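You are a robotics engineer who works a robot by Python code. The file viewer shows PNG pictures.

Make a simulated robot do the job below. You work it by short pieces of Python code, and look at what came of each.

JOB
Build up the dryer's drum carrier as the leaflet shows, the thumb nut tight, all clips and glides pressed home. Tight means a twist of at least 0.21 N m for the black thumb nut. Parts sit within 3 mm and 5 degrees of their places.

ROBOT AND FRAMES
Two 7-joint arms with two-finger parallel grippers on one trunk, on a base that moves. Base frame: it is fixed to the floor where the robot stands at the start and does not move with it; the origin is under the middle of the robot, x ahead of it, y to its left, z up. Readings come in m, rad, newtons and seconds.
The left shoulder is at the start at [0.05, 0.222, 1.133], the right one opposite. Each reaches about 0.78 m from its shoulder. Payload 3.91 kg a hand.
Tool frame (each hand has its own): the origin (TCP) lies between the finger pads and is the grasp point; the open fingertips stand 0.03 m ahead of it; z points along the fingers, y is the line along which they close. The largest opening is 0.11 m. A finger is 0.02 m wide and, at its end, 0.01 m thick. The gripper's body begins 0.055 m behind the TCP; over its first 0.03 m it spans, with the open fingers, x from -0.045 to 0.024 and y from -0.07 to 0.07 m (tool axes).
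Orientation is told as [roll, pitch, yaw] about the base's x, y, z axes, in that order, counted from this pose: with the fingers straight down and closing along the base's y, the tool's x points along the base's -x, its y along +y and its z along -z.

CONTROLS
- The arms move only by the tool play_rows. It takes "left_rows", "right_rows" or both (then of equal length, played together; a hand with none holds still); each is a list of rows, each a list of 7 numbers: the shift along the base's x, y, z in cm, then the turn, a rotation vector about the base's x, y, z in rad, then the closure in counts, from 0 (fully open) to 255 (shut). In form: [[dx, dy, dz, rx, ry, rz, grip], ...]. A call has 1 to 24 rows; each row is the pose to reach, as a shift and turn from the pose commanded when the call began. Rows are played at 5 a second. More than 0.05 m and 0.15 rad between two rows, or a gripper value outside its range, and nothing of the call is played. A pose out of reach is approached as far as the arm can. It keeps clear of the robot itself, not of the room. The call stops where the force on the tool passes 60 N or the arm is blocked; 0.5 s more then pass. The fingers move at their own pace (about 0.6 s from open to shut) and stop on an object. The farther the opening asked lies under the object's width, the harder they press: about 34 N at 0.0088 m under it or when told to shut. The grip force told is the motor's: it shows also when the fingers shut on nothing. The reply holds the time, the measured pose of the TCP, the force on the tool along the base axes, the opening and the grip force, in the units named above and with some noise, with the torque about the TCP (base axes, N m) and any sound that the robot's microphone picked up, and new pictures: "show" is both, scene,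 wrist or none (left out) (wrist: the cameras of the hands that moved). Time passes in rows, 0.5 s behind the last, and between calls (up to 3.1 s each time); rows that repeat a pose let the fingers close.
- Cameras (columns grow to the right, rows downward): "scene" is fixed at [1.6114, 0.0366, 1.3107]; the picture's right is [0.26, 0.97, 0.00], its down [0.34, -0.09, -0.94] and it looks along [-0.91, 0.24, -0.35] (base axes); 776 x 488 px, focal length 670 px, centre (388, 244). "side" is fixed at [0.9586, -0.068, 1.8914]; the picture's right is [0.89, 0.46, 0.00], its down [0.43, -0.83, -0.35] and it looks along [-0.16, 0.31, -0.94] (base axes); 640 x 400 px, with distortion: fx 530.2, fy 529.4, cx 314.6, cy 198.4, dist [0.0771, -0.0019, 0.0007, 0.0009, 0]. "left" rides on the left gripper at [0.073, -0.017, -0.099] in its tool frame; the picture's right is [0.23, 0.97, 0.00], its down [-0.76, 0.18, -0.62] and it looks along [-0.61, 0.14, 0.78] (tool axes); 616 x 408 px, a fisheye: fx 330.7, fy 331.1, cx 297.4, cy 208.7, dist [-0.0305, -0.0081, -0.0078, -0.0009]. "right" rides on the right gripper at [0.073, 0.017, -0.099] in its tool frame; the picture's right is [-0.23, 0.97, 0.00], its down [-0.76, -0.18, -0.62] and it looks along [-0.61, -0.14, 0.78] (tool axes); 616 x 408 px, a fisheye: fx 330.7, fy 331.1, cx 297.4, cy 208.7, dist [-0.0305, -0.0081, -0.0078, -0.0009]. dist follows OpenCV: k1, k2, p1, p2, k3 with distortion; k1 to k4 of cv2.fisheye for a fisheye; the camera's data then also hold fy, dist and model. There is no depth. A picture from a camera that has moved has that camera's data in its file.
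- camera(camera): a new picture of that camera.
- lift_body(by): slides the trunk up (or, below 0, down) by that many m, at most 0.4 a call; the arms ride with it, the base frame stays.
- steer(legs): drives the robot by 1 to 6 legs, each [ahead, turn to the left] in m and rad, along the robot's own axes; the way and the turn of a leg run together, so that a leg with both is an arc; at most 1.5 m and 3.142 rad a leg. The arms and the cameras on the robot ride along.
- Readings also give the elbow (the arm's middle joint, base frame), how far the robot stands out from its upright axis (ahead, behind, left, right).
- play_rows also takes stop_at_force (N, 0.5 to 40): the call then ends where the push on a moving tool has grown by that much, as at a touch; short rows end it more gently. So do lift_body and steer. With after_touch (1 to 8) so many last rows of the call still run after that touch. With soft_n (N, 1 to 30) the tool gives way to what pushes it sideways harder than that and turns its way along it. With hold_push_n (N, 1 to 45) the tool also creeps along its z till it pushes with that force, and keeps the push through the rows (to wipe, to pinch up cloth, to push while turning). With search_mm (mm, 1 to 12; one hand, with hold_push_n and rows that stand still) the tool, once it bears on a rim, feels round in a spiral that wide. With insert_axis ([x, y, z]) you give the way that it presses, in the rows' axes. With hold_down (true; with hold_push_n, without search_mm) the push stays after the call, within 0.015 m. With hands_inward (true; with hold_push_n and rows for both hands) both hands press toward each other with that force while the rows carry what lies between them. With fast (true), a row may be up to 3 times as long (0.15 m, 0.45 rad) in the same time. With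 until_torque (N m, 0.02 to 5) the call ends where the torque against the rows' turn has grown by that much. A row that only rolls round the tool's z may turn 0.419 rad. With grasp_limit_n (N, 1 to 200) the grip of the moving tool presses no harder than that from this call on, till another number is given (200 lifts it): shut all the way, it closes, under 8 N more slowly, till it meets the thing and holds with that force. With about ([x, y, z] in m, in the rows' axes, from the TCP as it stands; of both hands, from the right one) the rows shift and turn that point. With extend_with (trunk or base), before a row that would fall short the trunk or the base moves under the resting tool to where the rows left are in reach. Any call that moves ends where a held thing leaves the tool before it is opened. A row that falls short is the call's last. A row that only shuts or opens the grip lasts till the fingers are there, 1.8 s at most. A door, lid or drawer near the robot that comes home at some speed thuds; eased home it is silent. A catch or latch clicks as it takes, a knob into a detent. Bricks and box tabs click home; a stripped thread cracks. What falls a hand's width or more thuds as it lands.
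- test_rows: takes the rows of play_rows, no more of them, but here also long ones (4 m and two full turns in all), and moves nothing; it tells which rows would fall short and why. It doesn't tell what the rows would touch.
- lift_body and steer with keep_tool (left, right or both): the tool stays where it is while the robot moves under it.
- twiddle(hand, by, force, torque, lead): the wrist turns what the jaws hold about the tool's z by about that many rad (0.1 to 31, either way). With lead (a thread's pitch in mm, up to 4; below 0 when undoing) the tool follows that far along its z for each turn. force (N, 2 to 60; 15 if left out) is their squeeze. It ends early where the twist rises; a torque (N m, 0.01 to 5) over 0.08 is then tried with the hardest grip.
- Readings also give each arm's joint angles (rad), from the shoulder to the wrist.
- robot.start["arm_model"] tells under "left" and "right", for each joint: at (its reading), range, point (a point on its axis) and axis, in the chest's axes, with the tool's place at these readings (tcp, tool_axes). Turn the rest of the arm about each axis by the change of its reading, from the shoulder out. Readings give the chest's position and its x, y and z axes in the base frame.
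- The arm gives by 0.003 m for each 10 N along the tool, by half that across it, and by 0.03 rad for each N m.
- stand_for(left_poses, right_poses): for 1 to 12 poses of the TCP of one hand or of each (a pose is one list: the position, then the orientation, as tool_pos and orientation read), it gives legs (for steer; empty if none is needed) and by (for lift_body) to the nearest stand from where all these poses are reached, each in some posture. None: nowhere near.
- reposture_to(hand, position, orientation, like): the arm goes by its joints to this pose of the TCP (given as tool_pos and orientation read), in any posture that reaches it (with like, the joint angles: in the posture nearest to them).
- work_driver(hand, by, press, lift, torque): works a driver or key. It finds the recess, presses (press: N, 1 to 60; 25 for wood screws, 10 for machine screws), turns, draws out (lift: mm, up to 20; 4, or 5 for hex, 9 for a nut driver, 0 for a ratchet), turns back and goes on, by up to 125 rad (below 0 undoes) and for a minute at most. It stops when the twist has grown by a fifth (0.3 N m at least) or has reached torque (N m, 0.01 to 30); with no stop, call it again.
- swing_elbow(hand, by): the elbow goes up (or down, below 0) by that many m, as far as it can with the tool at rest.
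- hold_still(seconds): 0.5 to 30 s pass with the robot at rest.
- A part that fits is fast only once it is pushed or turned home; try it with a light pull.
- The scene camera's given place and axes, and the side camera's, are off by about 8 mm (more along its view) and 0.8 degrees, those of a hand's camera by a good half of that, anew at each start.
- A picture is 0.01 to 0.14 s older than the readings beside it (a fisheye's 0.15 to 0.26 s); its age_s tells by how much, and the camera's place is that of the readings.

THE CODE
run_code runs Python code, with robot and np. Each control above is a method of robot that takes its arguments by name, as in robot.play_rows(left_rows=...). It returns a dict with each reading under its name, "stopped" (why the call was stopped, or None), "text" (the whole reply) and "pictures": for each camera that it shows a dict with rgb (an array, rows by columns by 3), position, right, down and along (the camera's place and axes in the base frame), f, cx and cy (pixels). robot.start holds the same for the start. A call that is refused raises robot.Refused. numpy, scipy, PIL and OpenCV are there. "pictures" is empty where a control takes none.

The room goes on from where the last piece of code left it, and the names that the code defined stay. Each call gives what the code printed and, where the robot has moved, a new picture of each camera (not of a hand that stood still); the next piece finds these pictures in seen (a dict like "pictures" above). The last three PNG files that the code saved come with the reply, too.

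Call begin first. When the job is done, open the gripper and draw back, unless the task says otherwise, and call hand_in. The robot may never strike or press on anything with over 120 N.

Request:
begin()

```text
The code runs in /workdir/runs/start0.
time: 0.0
left_tool_pos: [0.3084, 0.2603, 1.0878]
left_orientation: [0.0, 0.002, 0.0]
left_force: [0.4, -0.2, -0.2]
left_torque: [-0.03, 0.01, -0.02]
left_finger_gap: 0.1099
left_grip_force: 0.0
left_joint angles: [-0.328, 2.087, 0.719, 2.208, -0.981, 1.532, -2.246]
left_elbow: [0.1128, 0.4753, 1.2795]
right_tool_pos: [0.4005, -0.0546, 1.1017]
right_orientation: [0.001, 0.001, -0.001]
right_force: [0.4, 0.0, -0.3]
right_torque: [0.01, -0.03, 0.0]
right_finger_gap: 0.1102
right_grip_force: 0.1
right_joint angles: [1.824, 0.4, -1.354, 1.688, -1.292, 1.848, -1.785]
right_elbow: [0.3228, -0.3218, 1.2085]
trunk travel left (down, up): [-0.375, 0.107]
robot x, y, heading: [0.0016, 0.0002, 0.0]
stands out: [0.445, 0.293, 0.547, 0.382]
chest position: [0.0002, 0.0002, 1.1333]
chest axes: [[1.0, 0.0, 0.0], [0.0, 1.0, 0.0], [0.0, 0.0, 1.0]]
at 0 s; pictures: scene, right, left, side
```

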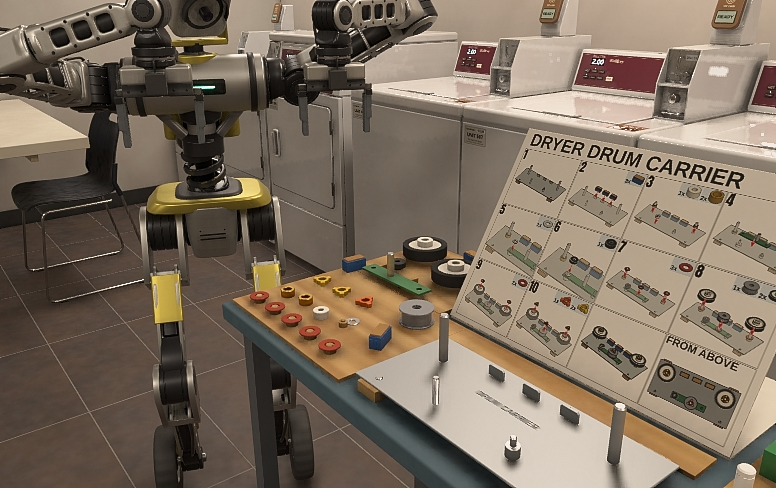

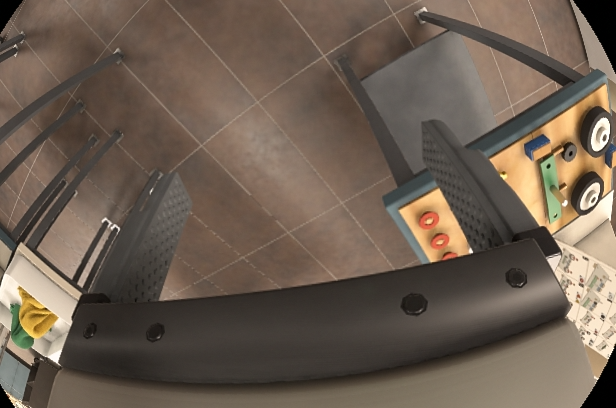

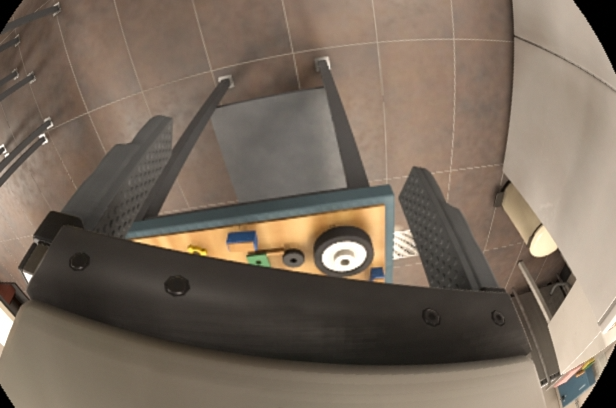

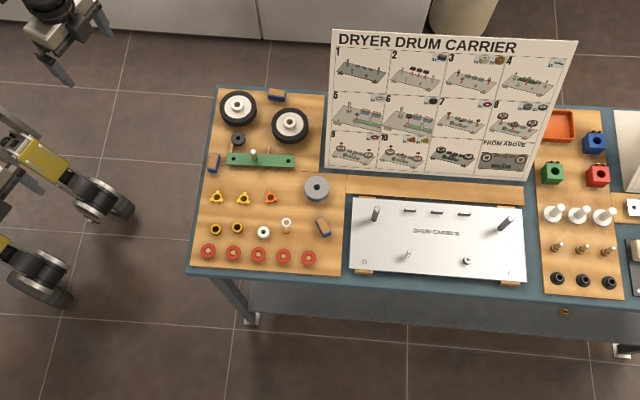

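```python
from PIL import Image
import cv2, os
print(robot.start.keys())
P=robot.start['pictures']
for k,v in P.items():
    print(k,{a:b for a,b in v.items() if a!='rgb'}, v['rgb'].shape)
def crop(img,box,s,name):
    x0,y0,x1,y1=box
    im=Image.fromarray(img[y0:y1,x0:x1]).resize((int((x1-x0)*s),int((y1-y0)*s)),Image.BICUBIC)
    im.save(name)
crop(P['scene']['rgb'],(440,120,776,460),4,'a.png')
crop(P['side']['rgb'],(180,70,360,290),6,'b.png')
crop(P['side']['rgb'],(320,20,590,290),5,'c.png')
print(robot.start['text'])
print(robot.start['arm_model'])
```

```text
dict_keys(['stopped', 'text', 'time', 'left_tool_pos', 'left_orientation', 'left_force', 'left_torque', 'left_finger_gap', 'left_grip_force', 'left_joint angles', 'left_elbow', 'right_tool_pos', 'right_orientation', 'right_force', 'right_torque', 'right_finger_gap', 'right_grip_force', 'right_joint angles', 'right_elbow', 'trunk travel left (down, up)', 'robot x, y, heading', 'stands out', 'chest position', 'chest axes', 'pictures', 'arm_model'])
scene {'position': array([1.6114, 0.0366, 1.3107]), 'right': array([0.257 , 0.9664, 0.    ]), 'down': array([ 0.3354, -0.0892, -0.9378]), 'along': array([-0.9063,  0.241 , -0.3471]), 'f': 670.4, 'cx': 388.0, 'cy': 244.0, 'age_s': 0.042} (488, 776, 3)
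right {'position': array([ 0.3264, -0.0375,  1.2025]), 'right': array([0.23  , 0.9732, 0.0013]), 'down': array([ 0.7612, -0.1807,  0.6228]), 'along': array([ 0.6064, -0.1423, -0.7824]), 'f': 330.7, 'cx': 297.4, 'cy': 208.7, 'fy': 331.1, 'dist': array([-0.0305, -0.0081, -0.0078, -0.0009]), 'model': 'fisheye', 'age_s': 0.183} (408, 616, 3)
left {'position': array([0.2343, 0.2422, 1.1873]), 'right': array([-0.228 ,  0.9737, -0.001 ]), 'down': array([0.7623, 0.1791, 0.622 ]), 'along': array([ 0.6058,  0.141 , -0.7831]), 'f': 330.7, 'cx': 297.4, 'cy': 208.7, 'fy': 331.1, 'dist': array([-0.0305, -0.0081, -0.0078, -0.0009]), 'model': 'fisheye', 'age_s': 0.23} (408, 616, 3)
side {'position': array([ 0.9586, -0.068 ,  1.8914]), 'right': array([0.8881, 0.4596, 0.    ]), 'down': array([ 0.4307, -0.8324, -0.3488]), 'along': array([-0.1603,  0.3098, -0.9372]), 'f': 530.2, 'cx': 314.6, 'cy': 198.4, 'fy': 529.4, 'dist': array([ 0.0771, -0.0019,  0.0007,  0.0009,  0.    ]), 'model': 'radial', 'age_s': 0.035} (400, 640, 3)
time: 0.0
left_tool_pos: [0.3084, 0.2603, 1.0878]
left_orientation: [0.0, 0.002, 0.0]
left_force: [0.4, -0.2, -0.2]
left_torque: [-0.03, 0.01, -0.02]
left_finger_gap: 0.1099
left_grip_force: 0.0
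left_joint angles: [-0.328, 2.087, 0.719, 2.208, -0.981, 1.532, -2.246]
left_elbow: [0.1128, 0.4753, 1.2795]
right_tool_pos: [0.4005, -0.0546, 1.1017]
right_orientation: [0.001, 0.001, -0.001]
right_force: [0.4, 0.0, -0.3]
right_torque: [0.01, -0.03, 0.0]
right_finger_gap: 0.1102
right_grip_force: 0.1
right_joint angles: [1.824, 0.4, -1.354, 1.688, -1.292, 1.848, -1.785]
right_elbow: [0.3228, -0.3218, 1.2085]
trunk travel left (down, up): [-0.375, 0.107]
robot x, y, heading: [0.0016, 0.0002, 0.0]
stands out: [0.445, 0.293, 0.547, 0.382]
chest position: [0.0002, 0.0002, 1.1333]
chest axes: [[1.0, 0.0, 0.0], [0.0, 1.0, 0.0], [0.0, 0.0, 1.0]]
{'left': {'at': [-0.32742, 2.08741, 0.7189, 2.20854, -0.98175, 1.5331, -2.24676], 'range': [[-1.15192, 2.96706], [-0.40143, 2.56563], [-2.56563, 2.56563], [0.03491, 2.51327], [-2.86234, 2.86234], [-2.00713, 2.00713], [-3.00197, 3.00197]], 'point': [[0.05, 0.1578, 0.0], [0.05, 0.2222, 0.0], [0.0642, 0.2999, 0.0418], [0.1152, 0.4745, 0.1452], [0.1861, 0.4128, 0.1528], [0.3087, 0.2602, 0.1455], [0.3087, 0.2602, 0.0905]], 'axis': [[0.0, -1.0, 0.0], [0.9469, 0.0, -0.3216], [-0.1588, -0.8695, -0.4677], [0.4131, 0.3717, -0.8314], [-0.6259, 0.7791, 0.0373], [0.7796, 0.6263, -0.0009], [0.0005, 0.0009, 1.0]], 'slides': [False, False, False, False, False, False, False], 'tcp': [0.3086, 0.2601, -0.0445], 'tool_axes': [[-1.0, -0.0008, 0.0005], [-0.0008, 1.0, -0.0009], [-0.0005, -0.0009, -1.0]]}, 'right': {'at': [1.82474, 0.39933, -1.35438, 1.68773, -1.29102, 1.84778, -1.78634], 'range': [[-1.15192, 2.96706], [-0.40143, 2.56563], [-2.56563, 2.56563], [0.03491, 2.51327], [-2.86234, 2.86234], [-2.00713, 2.00713], [-3.00197, 3.00197]], 'point': [[0.05, -0.1578, 0.0], [0.05, -0.2222, 0.0], [0.1296, -0.257, 0.0207], [0.3217, -0.3199, 0.0749], [0.3592, -0.239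, 0.1055], [0.3999, -0.0551, 0.1592], [0.3999, -0.0551, 0.1042]], 'axis': [[0.0, -1.0, 0.0], [0.2512, 0.0, -0.9679], [0.8918, -0.3888, 0.2314], [-0.3261, -0.1978, 0.9244], [0.2075, 0.939, 0.2741], [-0.9765, 0.2157, 0.0004], [-0.0002, 0.0007, -1.0]], 'slides': [False, False, False, False, False, False, False], 'tcp': [0.3998, -0.055, -0.0308], 'tool_axes': [[-1.0, 0.0018, 0.0002], [0.0018, 1.0, 0.0007], [-0.0002, 0.0007, -1.0]]}}
at 0 s; pictures: a.png, b.png, c.png
```

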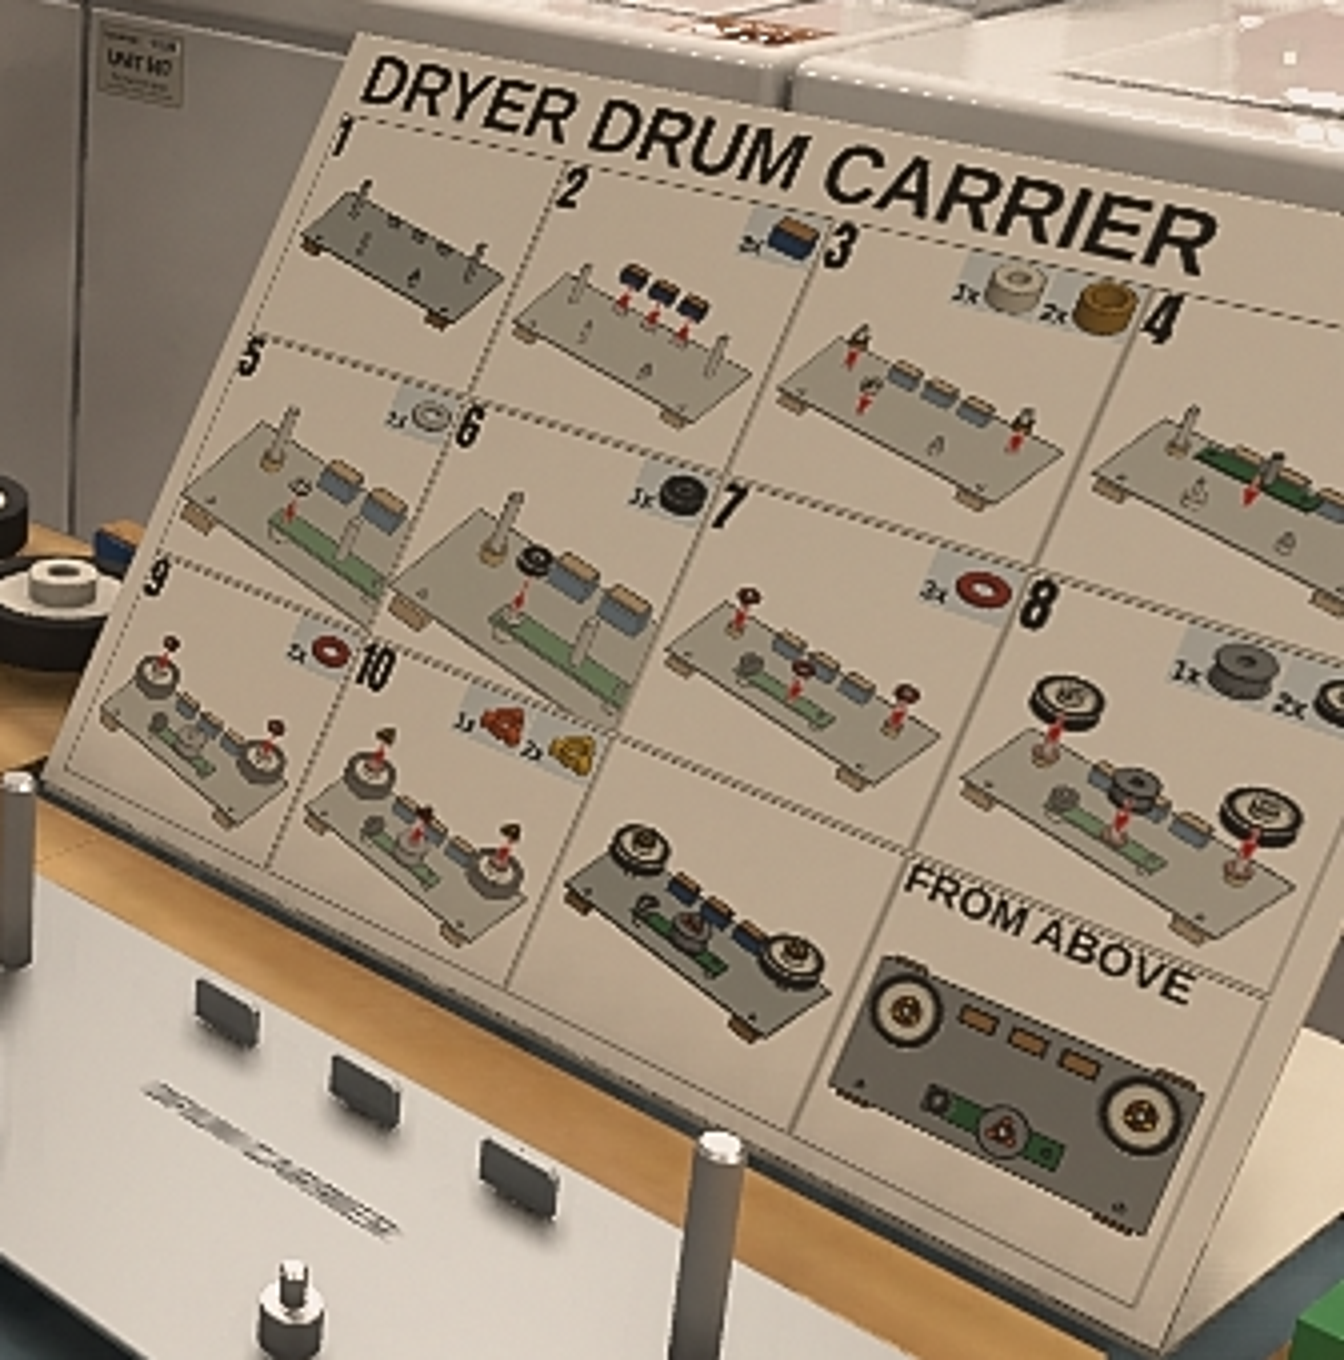

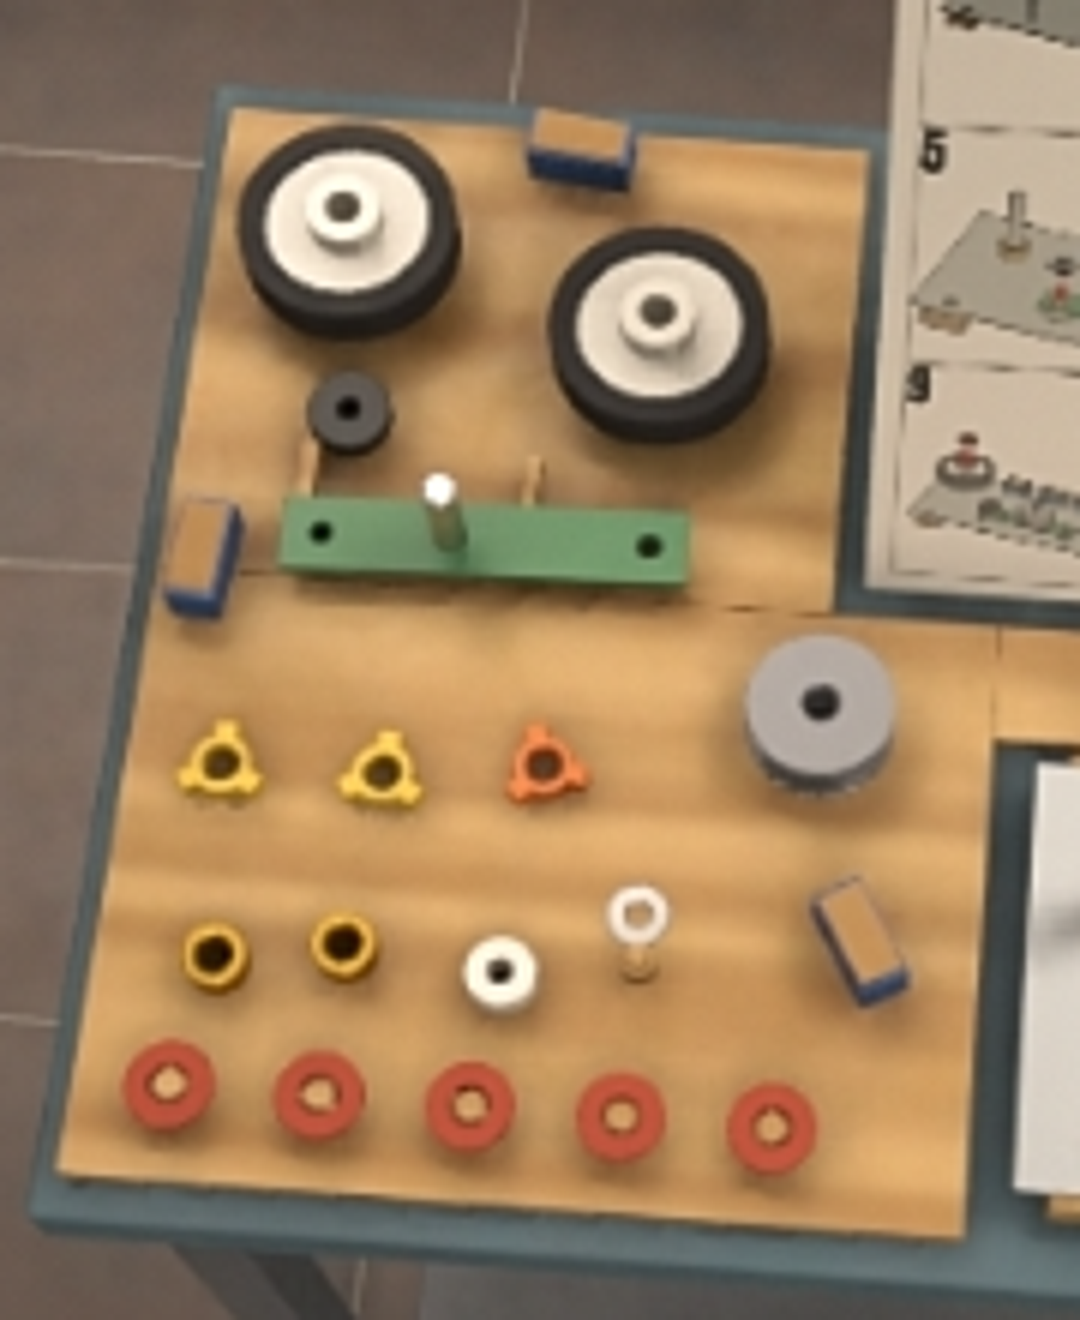

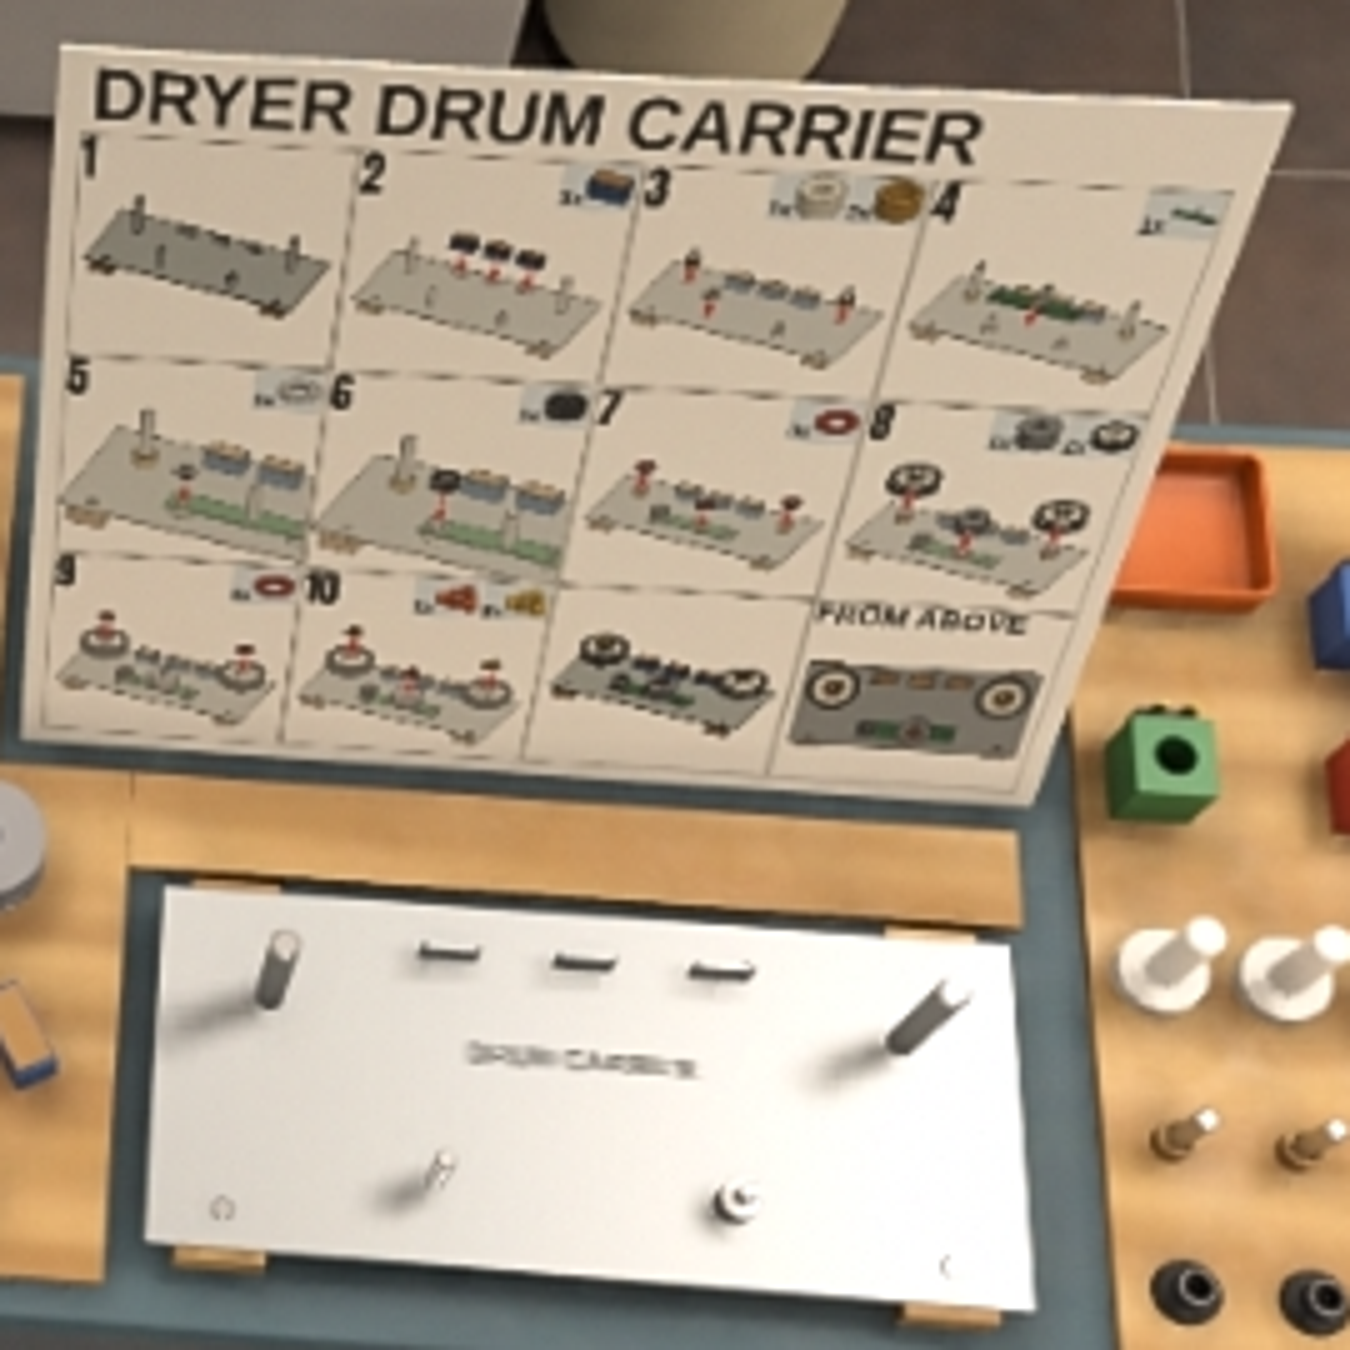

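```python
from scipy.spatial.transform import Rotation as Rot
def camR(c): 
    R=np.array([c['right'],c['down'],c['along']],float)
    return R
def ray(c,u,v):
    fx=c['f']; fy=c.get('fy',fx)
    K=np.array([[fx,0,c['cx']],[0,fy,c['cy']],[0,0,1.]])
    m=c.get('model')
    p=np.array([[[u,v]]],float)
    if m=='fisheye':
        xd=(u-c['cx'])/fx; yd=(v-c['cy'])/fy
        rd=np.hypot(xd,yd); k=c['dist']; th=rd
        for i in range(20):
            f=th*(1+k[0]*th**2+k[1]*th**4+k[2]*th**6+k[3]*th**8)-rd
            df=1+3*k[0]*th**2+5*k[1]*th**4+7*k[2]*th**6+9*k[3]*th**8
            th-=f/df
        d=np.array([np.sin(th)*xd/max(rd,1e-12),np.sin(th)*yd/max(rd,1e-12),np.cos(th)])
    elif m=='radial':
        q=cv2.undistortPoints(p,K,np.array(c['dist'],float))[0,0]
        d=np.array([q[0],q[1],1])
    else:
        d=np.array([(u-c['cx'])/fx,(v-c['cy'])/fy,1])
    d=camR(c).T@d
    return np.array(c['position'],float), d/np.linalg.norm(d)
def proj(c,X):
    X=np.atleast_2d(np.array(X,float))
    q=(X-np.array(c['position']))@camR(c).T
    fx=c['f']; fy=c.get('fy',fx); m=c.get('model')
    if m=='fisheye':
        r=np.hypot(q[:,0],q[:,1]); th=np.arctan2(r,q[:,2]); k=c['dist']
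        td=th*(1+k[0]*th**2+k[1]*th**4+k[2]*th**6+k[3]*th**8)
        x=td*q[:,0]/np.maximum(r,1e-12); y=td*q[:,1]/np.maximum(r,1e-12)
    else:
        x=q[:,0]/q[:,2]; y=q[:,1]/q[:,2]
        if m=='radial':
            k1,k2,p1,p2,k3=c['dist']; r2=x*x+y*y
            s=1+k1*r2+k2*r2**2+k3*r2**3
            x,y=x*s+2*p1*x*y+p2*(r2+2*x*x), y*s+p1*(r2+2*y*y)+2*p2*x*y
    return np.stack([fx*x+c['cx'],fy*y+c['cy']],1)
def onz(c,u,v,z):
    o,d=ray(c,u,v); return o+d*(z-o[2])/d[2]
def tri(obs):
    A=np.zeros((3,3));b=np.zeros(3);rs=[]
    for c,u,v in obs:
        o,d=ray(c,u,v); M=np.eye(3)-np.outer(d,d); A+=M;b+=M@o; rs.append((o,M))
    X=np.linalg.solve(A,b)
    return X,[float(np.linalg.norm(M@(X-o))) for o,M in rs]
np.set_printoptions(precision=4,suppress=True,linewidth=160)
S=P['scene'];D=P['side']
pts={'postL_top':((444,315),(377,208.5)),'postR_top':((620,406),(511,218)),'stud_top':((436,377),(408.5,252.5)),'peg_top':((513,437),(468,259)),
'red1':((259,296),(208,251)),'red5':((329.5,345),(308.5,258)),'wheel1':((425,240),(237,104.5)),'pulley':((416,306),(316.7,187)),'plateFL':((357,372),(349,268)),
'benchFL':((222,303),(185,271)),'leafTL':((529,128),(332,29))}
for k,(a,b) in pts.items():
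    print(k,*tri([(S,*a),(D,*b)]))
crop(S['rgb'],(215,225,495,405),5,'a.png')
crop(S['rgb'],(345,300,695,488),4,'b.png')
```

```text
postL_top [0.9114 0.2883 0.9414] [0.005747316790764424, 0.005747316790764193]
postR_top [1.141  0.3847 0.9429] [0.005394789777122226, 0.0053947897771222265]
stud_top [1.0001 0.2474 0.9124] [0.0069727234936925505, 0.006972723493692793]
peg_top [1.1059 0.2918 0.8998] [0.0070883774396867626, 0.007088377439686716]
red1 [0.6491 0.08   0.8752] [0.006446678827083931, 0.006446678827083909]
red5 [0.8318 0.1577 0.876 ] [0.006191382023082297, 0.006191382023082227]
wheel1 [0.545  0.3809 0.9014] [0.007482985868130128, 0.007482985868130087]
pulley [0.7807 0.2928 0.8924] [0.00633302097717609, 0.006333020977176153]
plateFL [0.9113 0.1766 0.8781] [0.007016619179907267, 0.007016619179907162]
benchFL [0.6255 0.0254 0.8597] [0.004768395743045018, 0.0047683957430450065]
leafTL [0.7109 0.4853 1.1253] [0.006156524381063825, 0.0061565243810636225]
at 0 s; pictures: a.png, b.png
```

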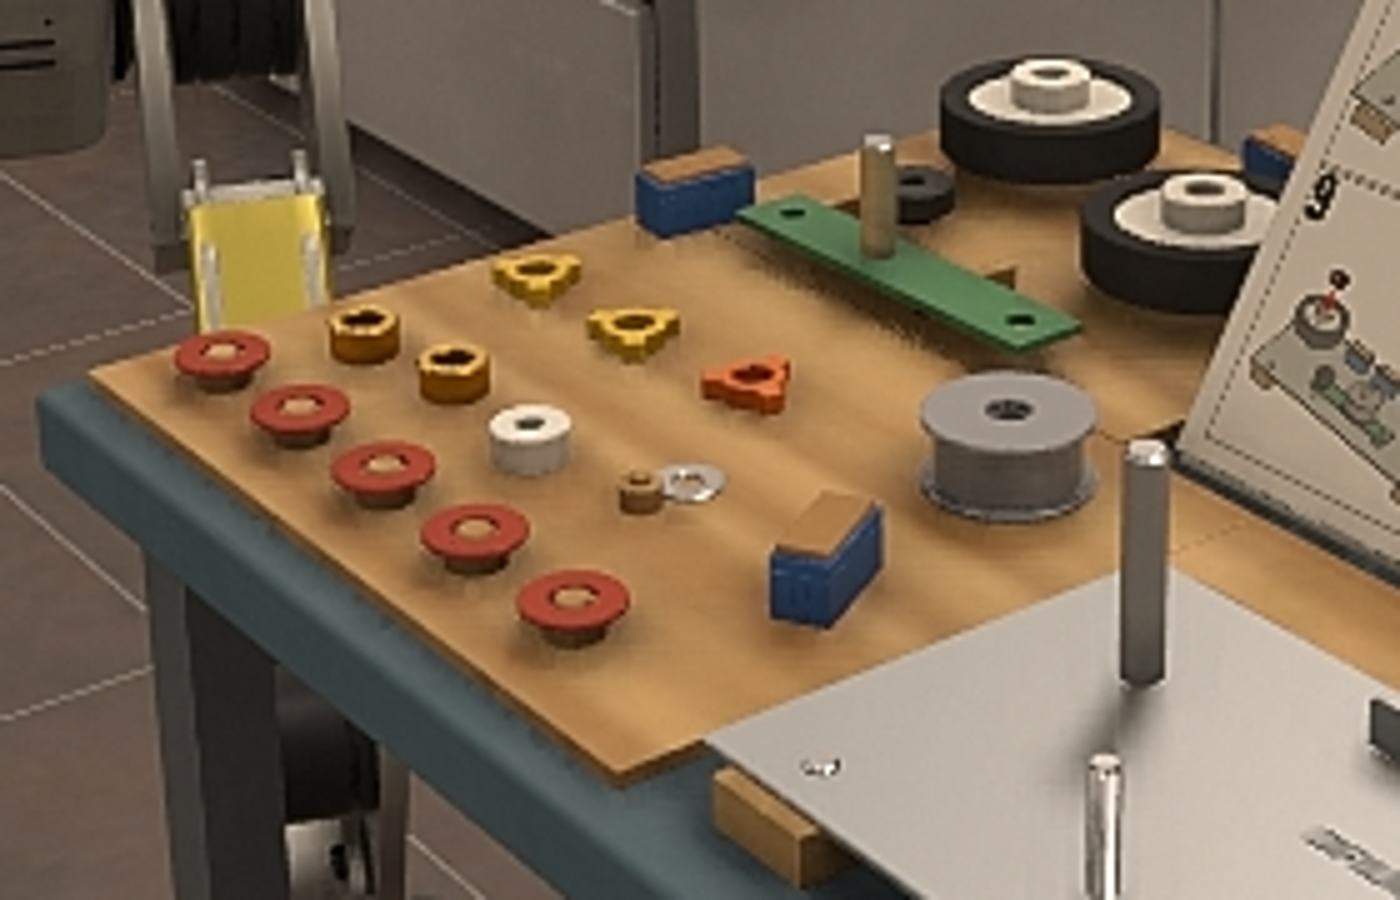

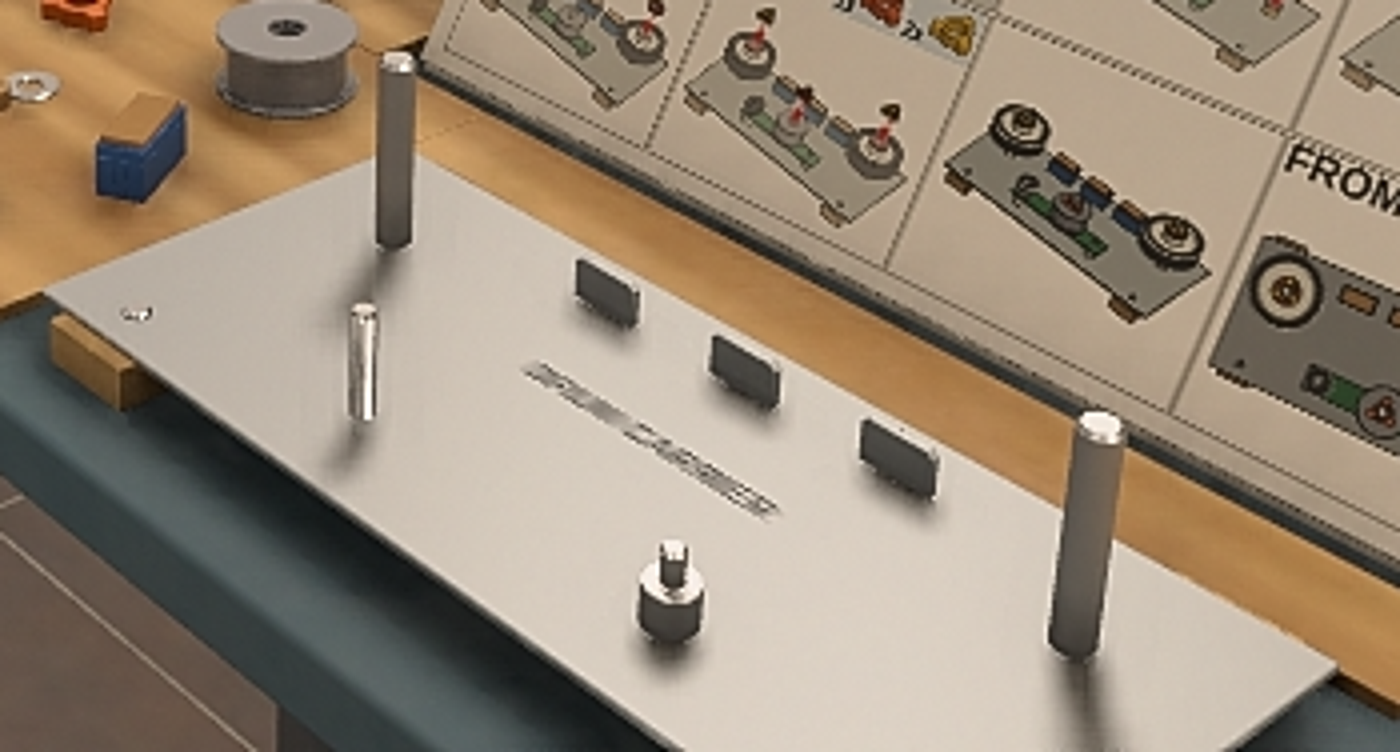

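```python
Rc=P['right'];Lc=P['left']
th=np.radians(22.9); U=np.array([np.cos(th),np.sin(th),0]); V=np.array([-np.sin(th),np.cos(th),0]); Z=np.array([0,0,1.])
B=np.array([U,V,Z])  # bench = B@base
for p in [(120,53),(81,105),(120,135),(93,140),(110,223),(157,175),(20,40),(343,62),(422,15)]:
    X=onz(Rc,*p,0); print(p,X,B@X)
for p in [(10,300),(40,270),(80,300),(20,370)]:
    print(p,ray(Rc,*p)[1])
for p in [(251,319),(60,300),(620,348),(0,399),(639,399),(320,399)]:
    X=onz(D,*p,0); print('side',p,X,B@X)
crop(Rc['rgb'],(0,0,308,408),3,'a.png')
crop(D['rgb'],(0,0,640,400),2,'b.png')
```

```text
(120, 53) [ 0.332  -0.7576 -0.    ] [ 0.0111 -0.8271 -0.    ]
(81, 105) [ 0.4622 -1.0581  0.    ] [ 0.014  -1.1545  0.    ]
(120, 135) [ 0.6716 -0.9246  0.    ] [ 0.2589 -1.113   0.    ]
(93, 140) [ 0.6436 -1.0849  0.    ] [ 0.1708 -1.2498  0.    ]
(110, 223) [ 1.1178 -1.2834  0.    ] [ 0.5303 -1.6172  0.    ]
(157, 175) [ 0.9167 -0.8389  0.    ] [ 0.5181 -1.1295  0.    ]
(20, 40) [-0.0291 -1.2929  0.    ] [-0.5299 -1.1797  0.    ]
(343, 62) [0.6309 0.0633 0.    ] [ 0.6058 -0.1872  0.    ]
(422, 15) [0.487  0.3923 0.    ] [0.6012 0.1719 0.    ]
(10, 300) [ 0.3615 -0.8818 -0.3027]
(40, 270) [ 0.3778 -0.8211 -0.4278]
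(80, 300) [ 0.5077 -0.7493 -0.4251]
(20, 370) [ 0.4729 -0.8695 -0.1425]
side (251, 319) [0.6445 0.0554 0.    ] [ 0.6153 -0.1998  0.    ]
side (60, 300) [ 0.0195 -0.1877  0.    ] [-0.0551 -0.1805  0.    ]
side (620, 348) [1.7893 0.5519 0.    ] [ 1.863  -0.1878  0.    ]
side (0, 399) [ 0.0486 -0.5271  0.    ] [-0.1604 -0.5045  0.    ]
side (639, 399) [1.8823 0.4241 0.    ] [ 1.899  -0.3418  0.    ]
side (320, 399) [ 0.9761 -0.0634  0.    ] [ 0.8745 -0.4383  0.    ]
at 0 s; pictures: a.png, b.png
```

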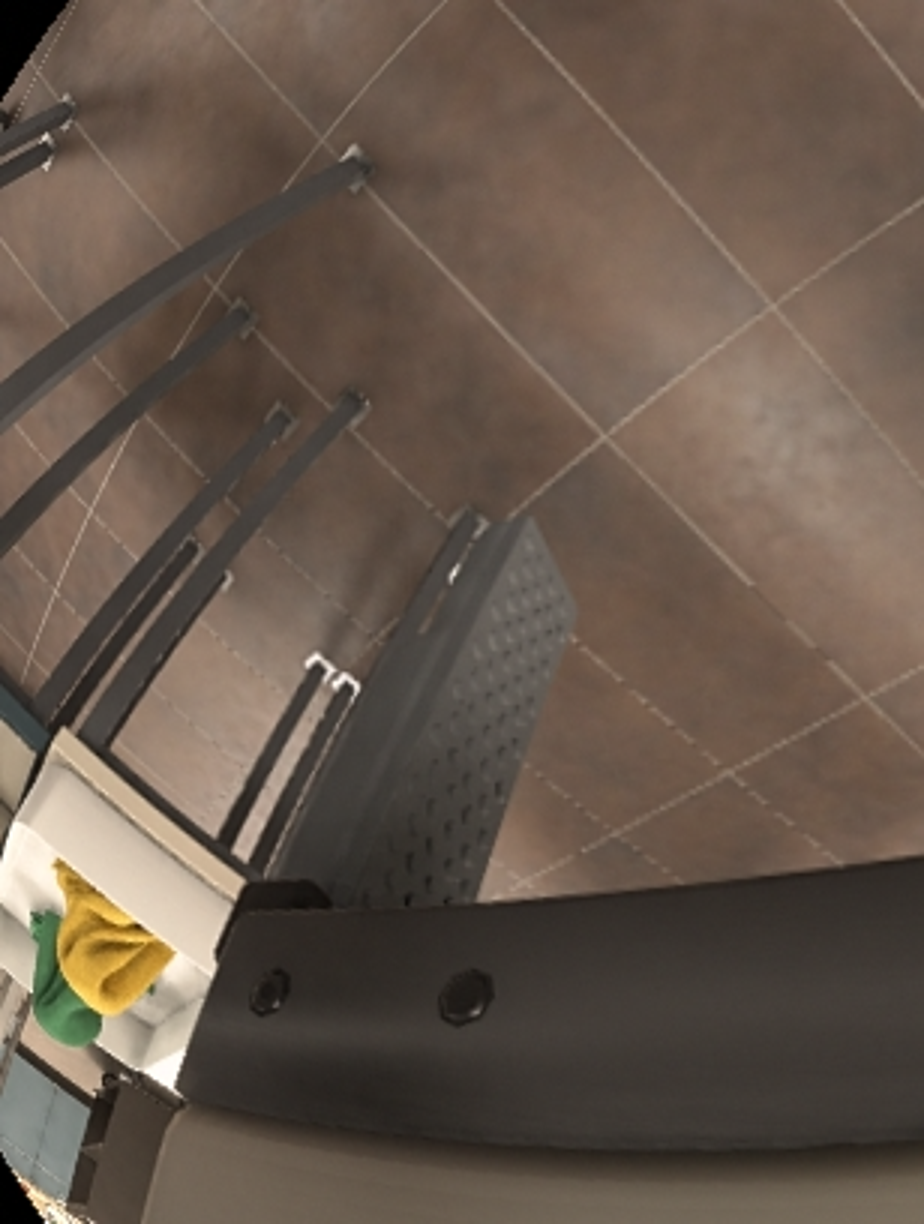

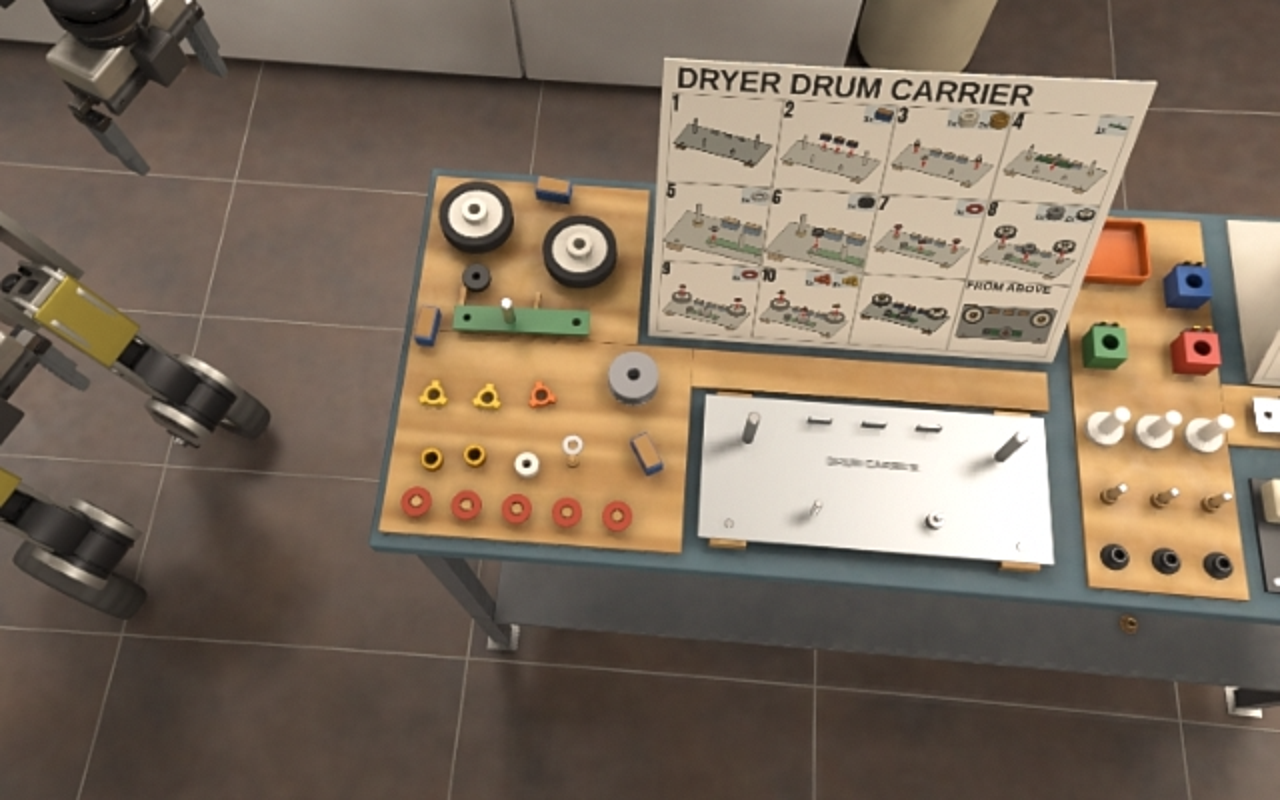

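```python
r=robot.steer(legs=[[0,-0.621],[0.727,0],[0,1.021]])
print(r['text'])
```

```text
time: 8.3
left_tool_pos: [0.7742, -0.0687, 1.0886]
left_orientation: [-0.002, -0.001, 0.389]
left_force: [-0.2, -0.3, 0.1]
left_torque: [0.04, -0.05, 0.0]
left_finger_gap: 0.1099
left_grip_force: 0.1
left_joint angles: [-0.326, 2.086, 0.717, 2.208, -0.983, 1.534, -2.248]
left_elbow: [0.512, 0.0563, 1.2781]
right_tool_pos: [0.9769, -0.3261, 1.1003]
right_orientation: [-0.001, 0.0, 0.388]
right_force: [-0.2, -0.9, 0.4]
right_torque: [0.0, -0.02, 0.0]
right_finger_gap: 0.1102
right_grip_force: 0.1
right_joint angles: [1.824, 0.398, -1.354, 1.686, -1.292, 1.848, -1.787]
right_elbow: [1.0085, -0.5999, 1.2088]
trunk travel left (down, up): [-0.375, 0.107]
robot x, y, heading: [0.5872, -0.4268, 0.389]
stands out: [0.445, 0.293, 0.547, 0.382]
chest position: [0.5875, -0.4268, 1.1328]
chest axes: [[0.9249, 0.3802, -0.0001], [-0.3802, 0.9249, 0.0002], [0.0001, -0.0002, 1.0]]
at 8 s; pictures: scene, right, left, side
```

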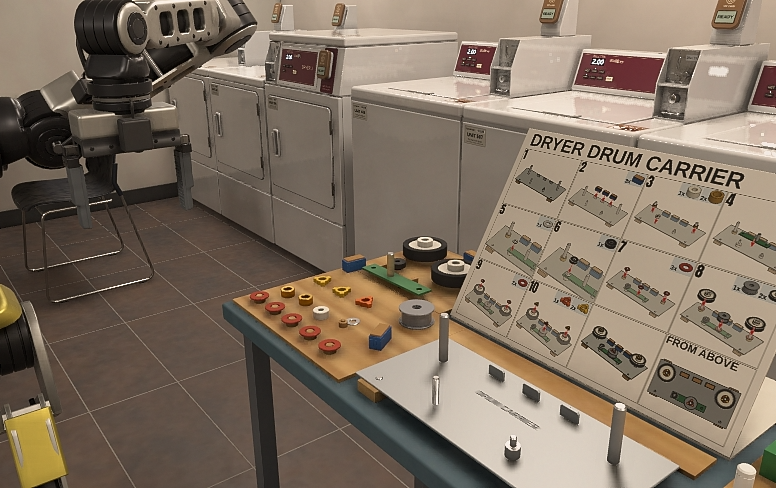

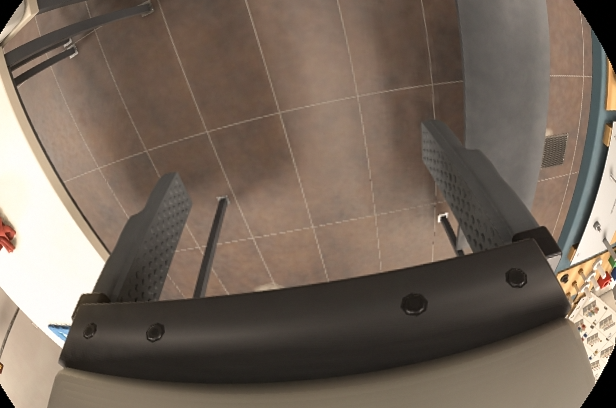

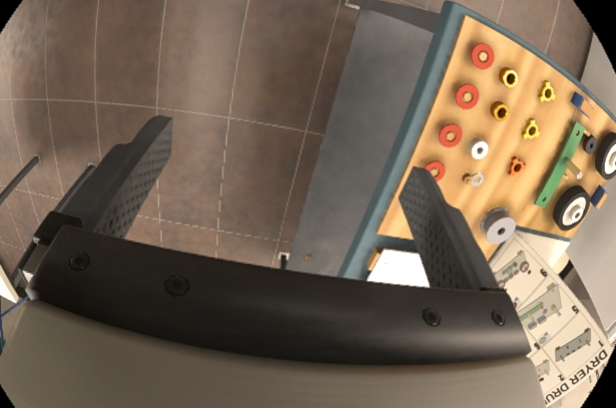

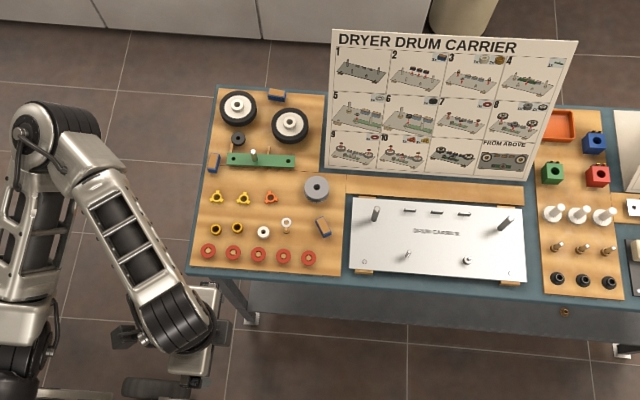

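```python
AM=robot.start['arm_model']
from scipy.optimize import least_squares
def fk(hand,q):
    m=AM[hand]; R=np.eye(3); t=np.zeros(3); pts=[]
    for i in range(7):
        a=np.array(m['axis'][i]);a=a/np.linalg.norm(a);p=np.array(m['point'][i])
        pts.append(R@p+t)
        Ri=Rot.from_rotvec(a*(q[i]-m['at'][i])).as_matrix()
        t=R@(p-Ri@p)+t; R=R@Ri
    return R@np.array(m['tcp'])+t, R@np.array(m['tool_axes']).T, pts
R0=np.diag([-1.,1,-1])
def ori2R(o): return Rot.from_euler('xyz',o).as_matrix()@R0
def R2ori(R): return Rot.from_matrix(R@R0).as_euler('xyz')
def ik(hand,p,R,q0):
    lo,hi=np.array(AM[hand]['range']).T
    def f(q):
        pp,RR,_=fk(hand,q); return np.r_[pp-p,0.2*Rot.from_matrix(RR@R.T).as_rotvec(),0.0005*(q-q0)]
    s=least_squares(f,np.clip(q0,lo+.06,hi-.06),bounds=(lo+.05,hi-.05))
    return s.x,np.linalg.norm(s.fun[:6])
parts={'red1':(208,251,.875),'red5':(308.5,258,.875),'wheel1':(237,104.5,.90),'wheel2':(289.5,122,.9),'glide_far':(277,93,.885),'glide_l':(213,161,.885),'postR':(511,218,.942),'postL':(377,208.5,.942),'stud':(408.5,252.5,.912),'peg':(468,259,.9)}
PB={k:B@onz(D,*v) for k,v in parts.items()}
for k in PB: print(k,PB[k])
q0=np.array(r['left_joint angles'])
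for cu,cv_,cz in [(1.05,-.48,1.133),(1.05,-.45,1.133),(1.05,-.48,1.2)]:
  print(cu,cv_,cz)
  for k,p in PB.items():
    out=[]
    for dz in (-0.0,0.09):
        pc=np.array([p[1]-cv_,-(p[0]-cu),p[2]+dz-cz])
        q,e=ik('left',pc,ori2R([0,0,0]),q0); out.append((round(e,4),q.round(2)))
    print(k,out)
```

```text
red1 [ 0.6268 -0.1849  0.875 ]
red5 [ 0.825 -0.184  0.875]
wheel1 [0.6466 0.1323 0.9   ]
wheel2 [0.7618 0.0995 0.9   ]
glide_far [0.7266 0.1763 0.885 ]
glide_l [0.6109 0.0041 0.885 ]
postR [ 1.1971 -0.0937  0.942 ]
postL [ 0.9486 -0.0945  0.942 ]
stud [ 1.0138 -0.1674  0.912 ]
peg [ 1.1278 -0.1677  0.9   ]
1.05 -0.48 1.133
red1 [(np.float64(0.0), array([-0.79,  1.34,  0.65,  2.11, -1.79,  1.52, -2.75])), (np.float64(0.0), array([-0.61,  1.35,  0.82,  2.13, -1.63,  1.83, -2.73]))]
red5 [(np.float64(0.0), array([-0.99,  2.21,  0.61,  2.38, -1.68,  1.  , -1.83])), (np.float64(0.0), array([-0.64,  2.18,  0.63,  2.41, -1.31,  1.15, -1.99]))]
wheel1 [(np.float64(0.0596), array([-1.1 ,  2.52,  0.44,  1.14, -0.89,  0.91, -2.95])), (np.float64(0.0436), array([-1.1 ,  2.52,  0.69,  0.96, -1.  ,  1.23, -2.95]))]
wheel2 [(np.float64(0.0445), array([-1.1 ,  2.52,  0.62,  1.34, -1.  ,  0.94, -2.75])), (np.float64(0.0231), array([-1.1 ,  2.52,  0.87,  1.19, -1.06,  1.28, -2.77]))]
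glide_far [(np.float64(0.0975), array([-1.1 ,  2.52,  0.54,  1.24, -0.91,  0.79, -2.9 ])), (np.float64(0.0741), array([-1.1 ,  2.52,  0.75,  1.09, -0.99,  1.08, -2.91]))]
glide_l [(np.float64(0.0064), array([-1.1 ,  2.19,  0.6 ,  1.35, -1.16,  1.08, -2.95])), (np.float64(0.0005), array([-1.1 ,  2.09,  0.97,  1.33, -1.31,  1.45, -2.95]))]
postR [(np.float64(0.2043), array([-1.1 ,  2.52,  1.15,  2.18, -1.38,  0.71, -1.67])), (np.float64(0.189), array([-1.1 ,  2.52,  1.35,  2.13, -1.26,  0.87, -1.69]))]
postL [(np.float64(0.0225), array([-1.1 ,  2.52,  1.05,  2.05, -1.33,  1.13, -1.86])), (np.float64(0.0084), array([-1.1 ,  2.52,  1.33,  1.96, -1.21,  1.45, -1.87]))]
stud [(np.float64(0.0652), array([-1.1 ,  2.52,  1.03,  2.31, -1.46,  0.94, -1.58])), (np.float64(0.0452), array([-1.1 ,  2.52,  1.34,  2.24, -1.25,  1.23, -1.6 ]))]
peg [(np.float64(0.154), array([-1.1 ,  2.52,  1.06,  2.33, -1.48,  0.74, -1.54])), (np.float64(0.132), array([-1.1 ,  2.52,  1.31,  2.27, -1.3 ,  0.94, -1.56]))]
1.05 -0.45 1.133
red1 [(np.float64(0.0), array([-0.89,  1.22,  0.78,  2.2 , -1.83,  1.59, -2.78])), (np.float64(0.0), array([-0.68,  1.23,  0.94,  2.22, -1.65,  1.91, -2.75]))]
red5 [(np.float64(0.0046), array([-1.  ,  2.16,  0.61,  2.46, -1.73,  1.04, -1.77])), (np.float64(0.0113), array([-0.47,  2.3 ,  0.44,  2.46, -1.2 ,  1.01, -2.04]))]
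wheel1 [(np.float64(0.0403), array([-1.1 ,  2.52,  0.43,  1.15, -0.88,  0.95, -2.95])), (np.float64(0.0275), array([-1.1 ,  2.46,  0.74,  1.  , -1.04,  1.3 , -2.95]))]
wheel2 [(np.float64(0.0247), array([-1.1 ,  2.52,  0.62,  1.38, -1.01,  0.98, -2.72])), (np.float64(0.0026), array([-1.1 ,  2.52,  0.87,  1.22, -1.07,  1.34, -2.74]))]
glide_far [(np.float64(0.076), array([-1.1 ,  2.52,  0.53,  1.26, -0.92,  0.83, -2.88])), (np.float64(0.0523), array([-1.1 ,  2.52,  0.75,  1.1 , -0.99,  1.14, -2.9 ]))]
glide_l [(np.float64(0.0), array([-1.03,  2.11,  0.56,  1.46, -1.21,  1.09, -2.94])), (np.float64(0.0), array([-0.81,  2.09,  0.58,  1.48, -1.18,  1.32, -2.95]))]
postR [(np.float64(0.2001), array([-1.1 ,  2.52,  1.17,  2.24, -1.39,  0.72, -1.62])), (np.float64(0.1848), array([-1.1 ,  2.52,  1.37,  2.18, -1.25,  0.88, -1.64]))]
postL [(np.float64(0.016), array([-1.1 ,  2.52,  1.06,  2.14, -1.36,  1.14, -1.76])), (np.float64(0.0016), array([-1.1 ,  2.52,  1.37,  2.05, -1.2 ,  1.47, -1.78]))]
stud [(np.float64(0.064), array([-1.1 ,  2.52,  1.04,  2.38, -1.49,  0.94, -1.5 ])), (np.float64(0.0439), array([-1.1 ,  2.52,  1.37,  2.32, -1.25,  1.23, -1.52]))]
peg [(np.float64(0.153), array([-1.1 ,  2.52,  1.07,  2.38, -1.5 ,  0.74, -1.48])), (np.float64(0.131), array([-1.1 ,  2.52,  1.33,  2.33, -1.3 ,  0.95, -1.5 ]))]
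1.05 -0.48 1.2
red1 [(np.float64(0.0), array([-0.83,  1.46,  0.4 ,  2.02, -1.84,  1.22, -2.71])), (np.float64(0.0), array([-0.76,  1.33,  0.71,  2.12, -1.75,  1.61, -2.75]))]
red5 [(np.float64(0.0), array([-1.1 ,  2.46,  0.4 ,  2.28, -1.89,  0.69, -1.62])), (np.float64(0.0), array([-0.89,  2.2 ,  0.6 ,  2.4 , -1.58,  1.03, -1.87]))]
wheel1 [(np.float64(0.0853), array([-1.1 ,  2.52,  0.31,  1.27, -0.85,  0.67, -2.95])), (np.float64(0.0536), array([-1.1 ,  2.52,  0.5 ,  1.09, -0.91,  0.99, -2.95]))]
wheel2 [(np.float64(0.073), array([-1.1 ,  2.52,  0.47,  1.46, -0.99,  0.7 , -2.73])), (np.float64(0.0372), array([-1.1 ,  2.52,  0.68,  1.3 , -1.01,  1.03, -2.76]))]
glide_far [(np.float64(0.1263), array([-1.1 ,  2.52,  0.41,  1.35, -0.9 ,  0.6 , -2.88])), (np.float64(0.0898), array([-1.1 ,  2.52,  0.58,  1.2 , -0.93,  0.86, -2.9 ]))]
glide_l [(np.float64(0.0228), array([-1.1 ,  2.36,  0.27,  1.4 , -0.97,  0.73, -2.95])), (np.float64(0.0039), array([-1.1 ,  2.15,  0.7 ,  1.35, -1.21,  1.19, -2.95]))]
postR [(np.float64(0.2246), array([-1.1 ,  2.52,  1.01,  2.21, -1.48,  0.6 , -1.65])), (np.float64(0.199), array([-1.1 ,  2.52,  1.2 ,  2.17, -1.35,  0.75, -1.67]))]
postL [(np.float64(0.0455), array([-1.1 ,  2.52,  0.83,  2.1 , -1.45,  0.87, -1.84])), (np.float64(0.0171), array([-1.1 ,  2.52,  1.12,  2.03, -1.3 ,  1.21, -1.86]))]
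stud [(np.float64(0.0919), array([-1.1 ,  2.52,  0.81,  2.32, -1.63,  0.73, -1.56])), (np.float64(0.0584), array([-1.1 ,  2.52,  1.11,  2.29, -1.41,  1.02, -1.59]))]
peg [(np.float64(0.1802), array([-1.1 ,  2.52,  0.88,  2.34, -1.62,  0.6 , -1.52])), (np.float64(0.1469), array([-1.1 ,  2.52,  1.12,  2.32, -1.43,  0.79, -1.55]))]
at 8 s; pictures: none, as the robot has not moved
```

```python
qR0=np.array(r['right_joint angles'])
best=[]
rng=np.random.default_rng(0)
lo,hi=np.array(AM['left']['range']).T
for i in range(25):
    q,e=ik('left',np.array([0.4,0.055,-0.03]),R0,rng.uniform(lo,hi))
    if e<1e-3: print(q.round(2),fk('left',q)[2][3])
```

```text
[ 1.78  0.39 -1.29  1.69 -1.33  1.9  -1.78] [0.3258 0.3167 0.0632]
[ 2.15  0.4  -1.76  1.69 -1.04  1.56 -1.91] [0.2871 0.3206 0.1521]
[ 1.72  0.37 -1.21  1.69  1.76 -1.96  1.38] [0.3305 0.3118 0.0479]
[ 2.01  0.42 -1.59  1.69 -1.15  1.68 -1.85] [0.3034 0.3241 0.12  ]
[ 1.72  0.37 -1.21  1.69  1.76 -1.96  1.38] [0.3305 0.3118 0.0479]
[ 1.72  0.37 -1.21  1.69  1.76 -1.96  1.38] [0.3305 0.3118 0.0479]
[ 1.72  0.37 -1.21  1.69  1.76 -1.96  1.38] [0.3305 0.3118 0.0479]
[ 1.73  0.37 -1.23  1.69 -1.37  1.94 -1.76] [0.3295 0.313  0.0514]
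at 8 s; pictures: none, as the robot has not moved
```

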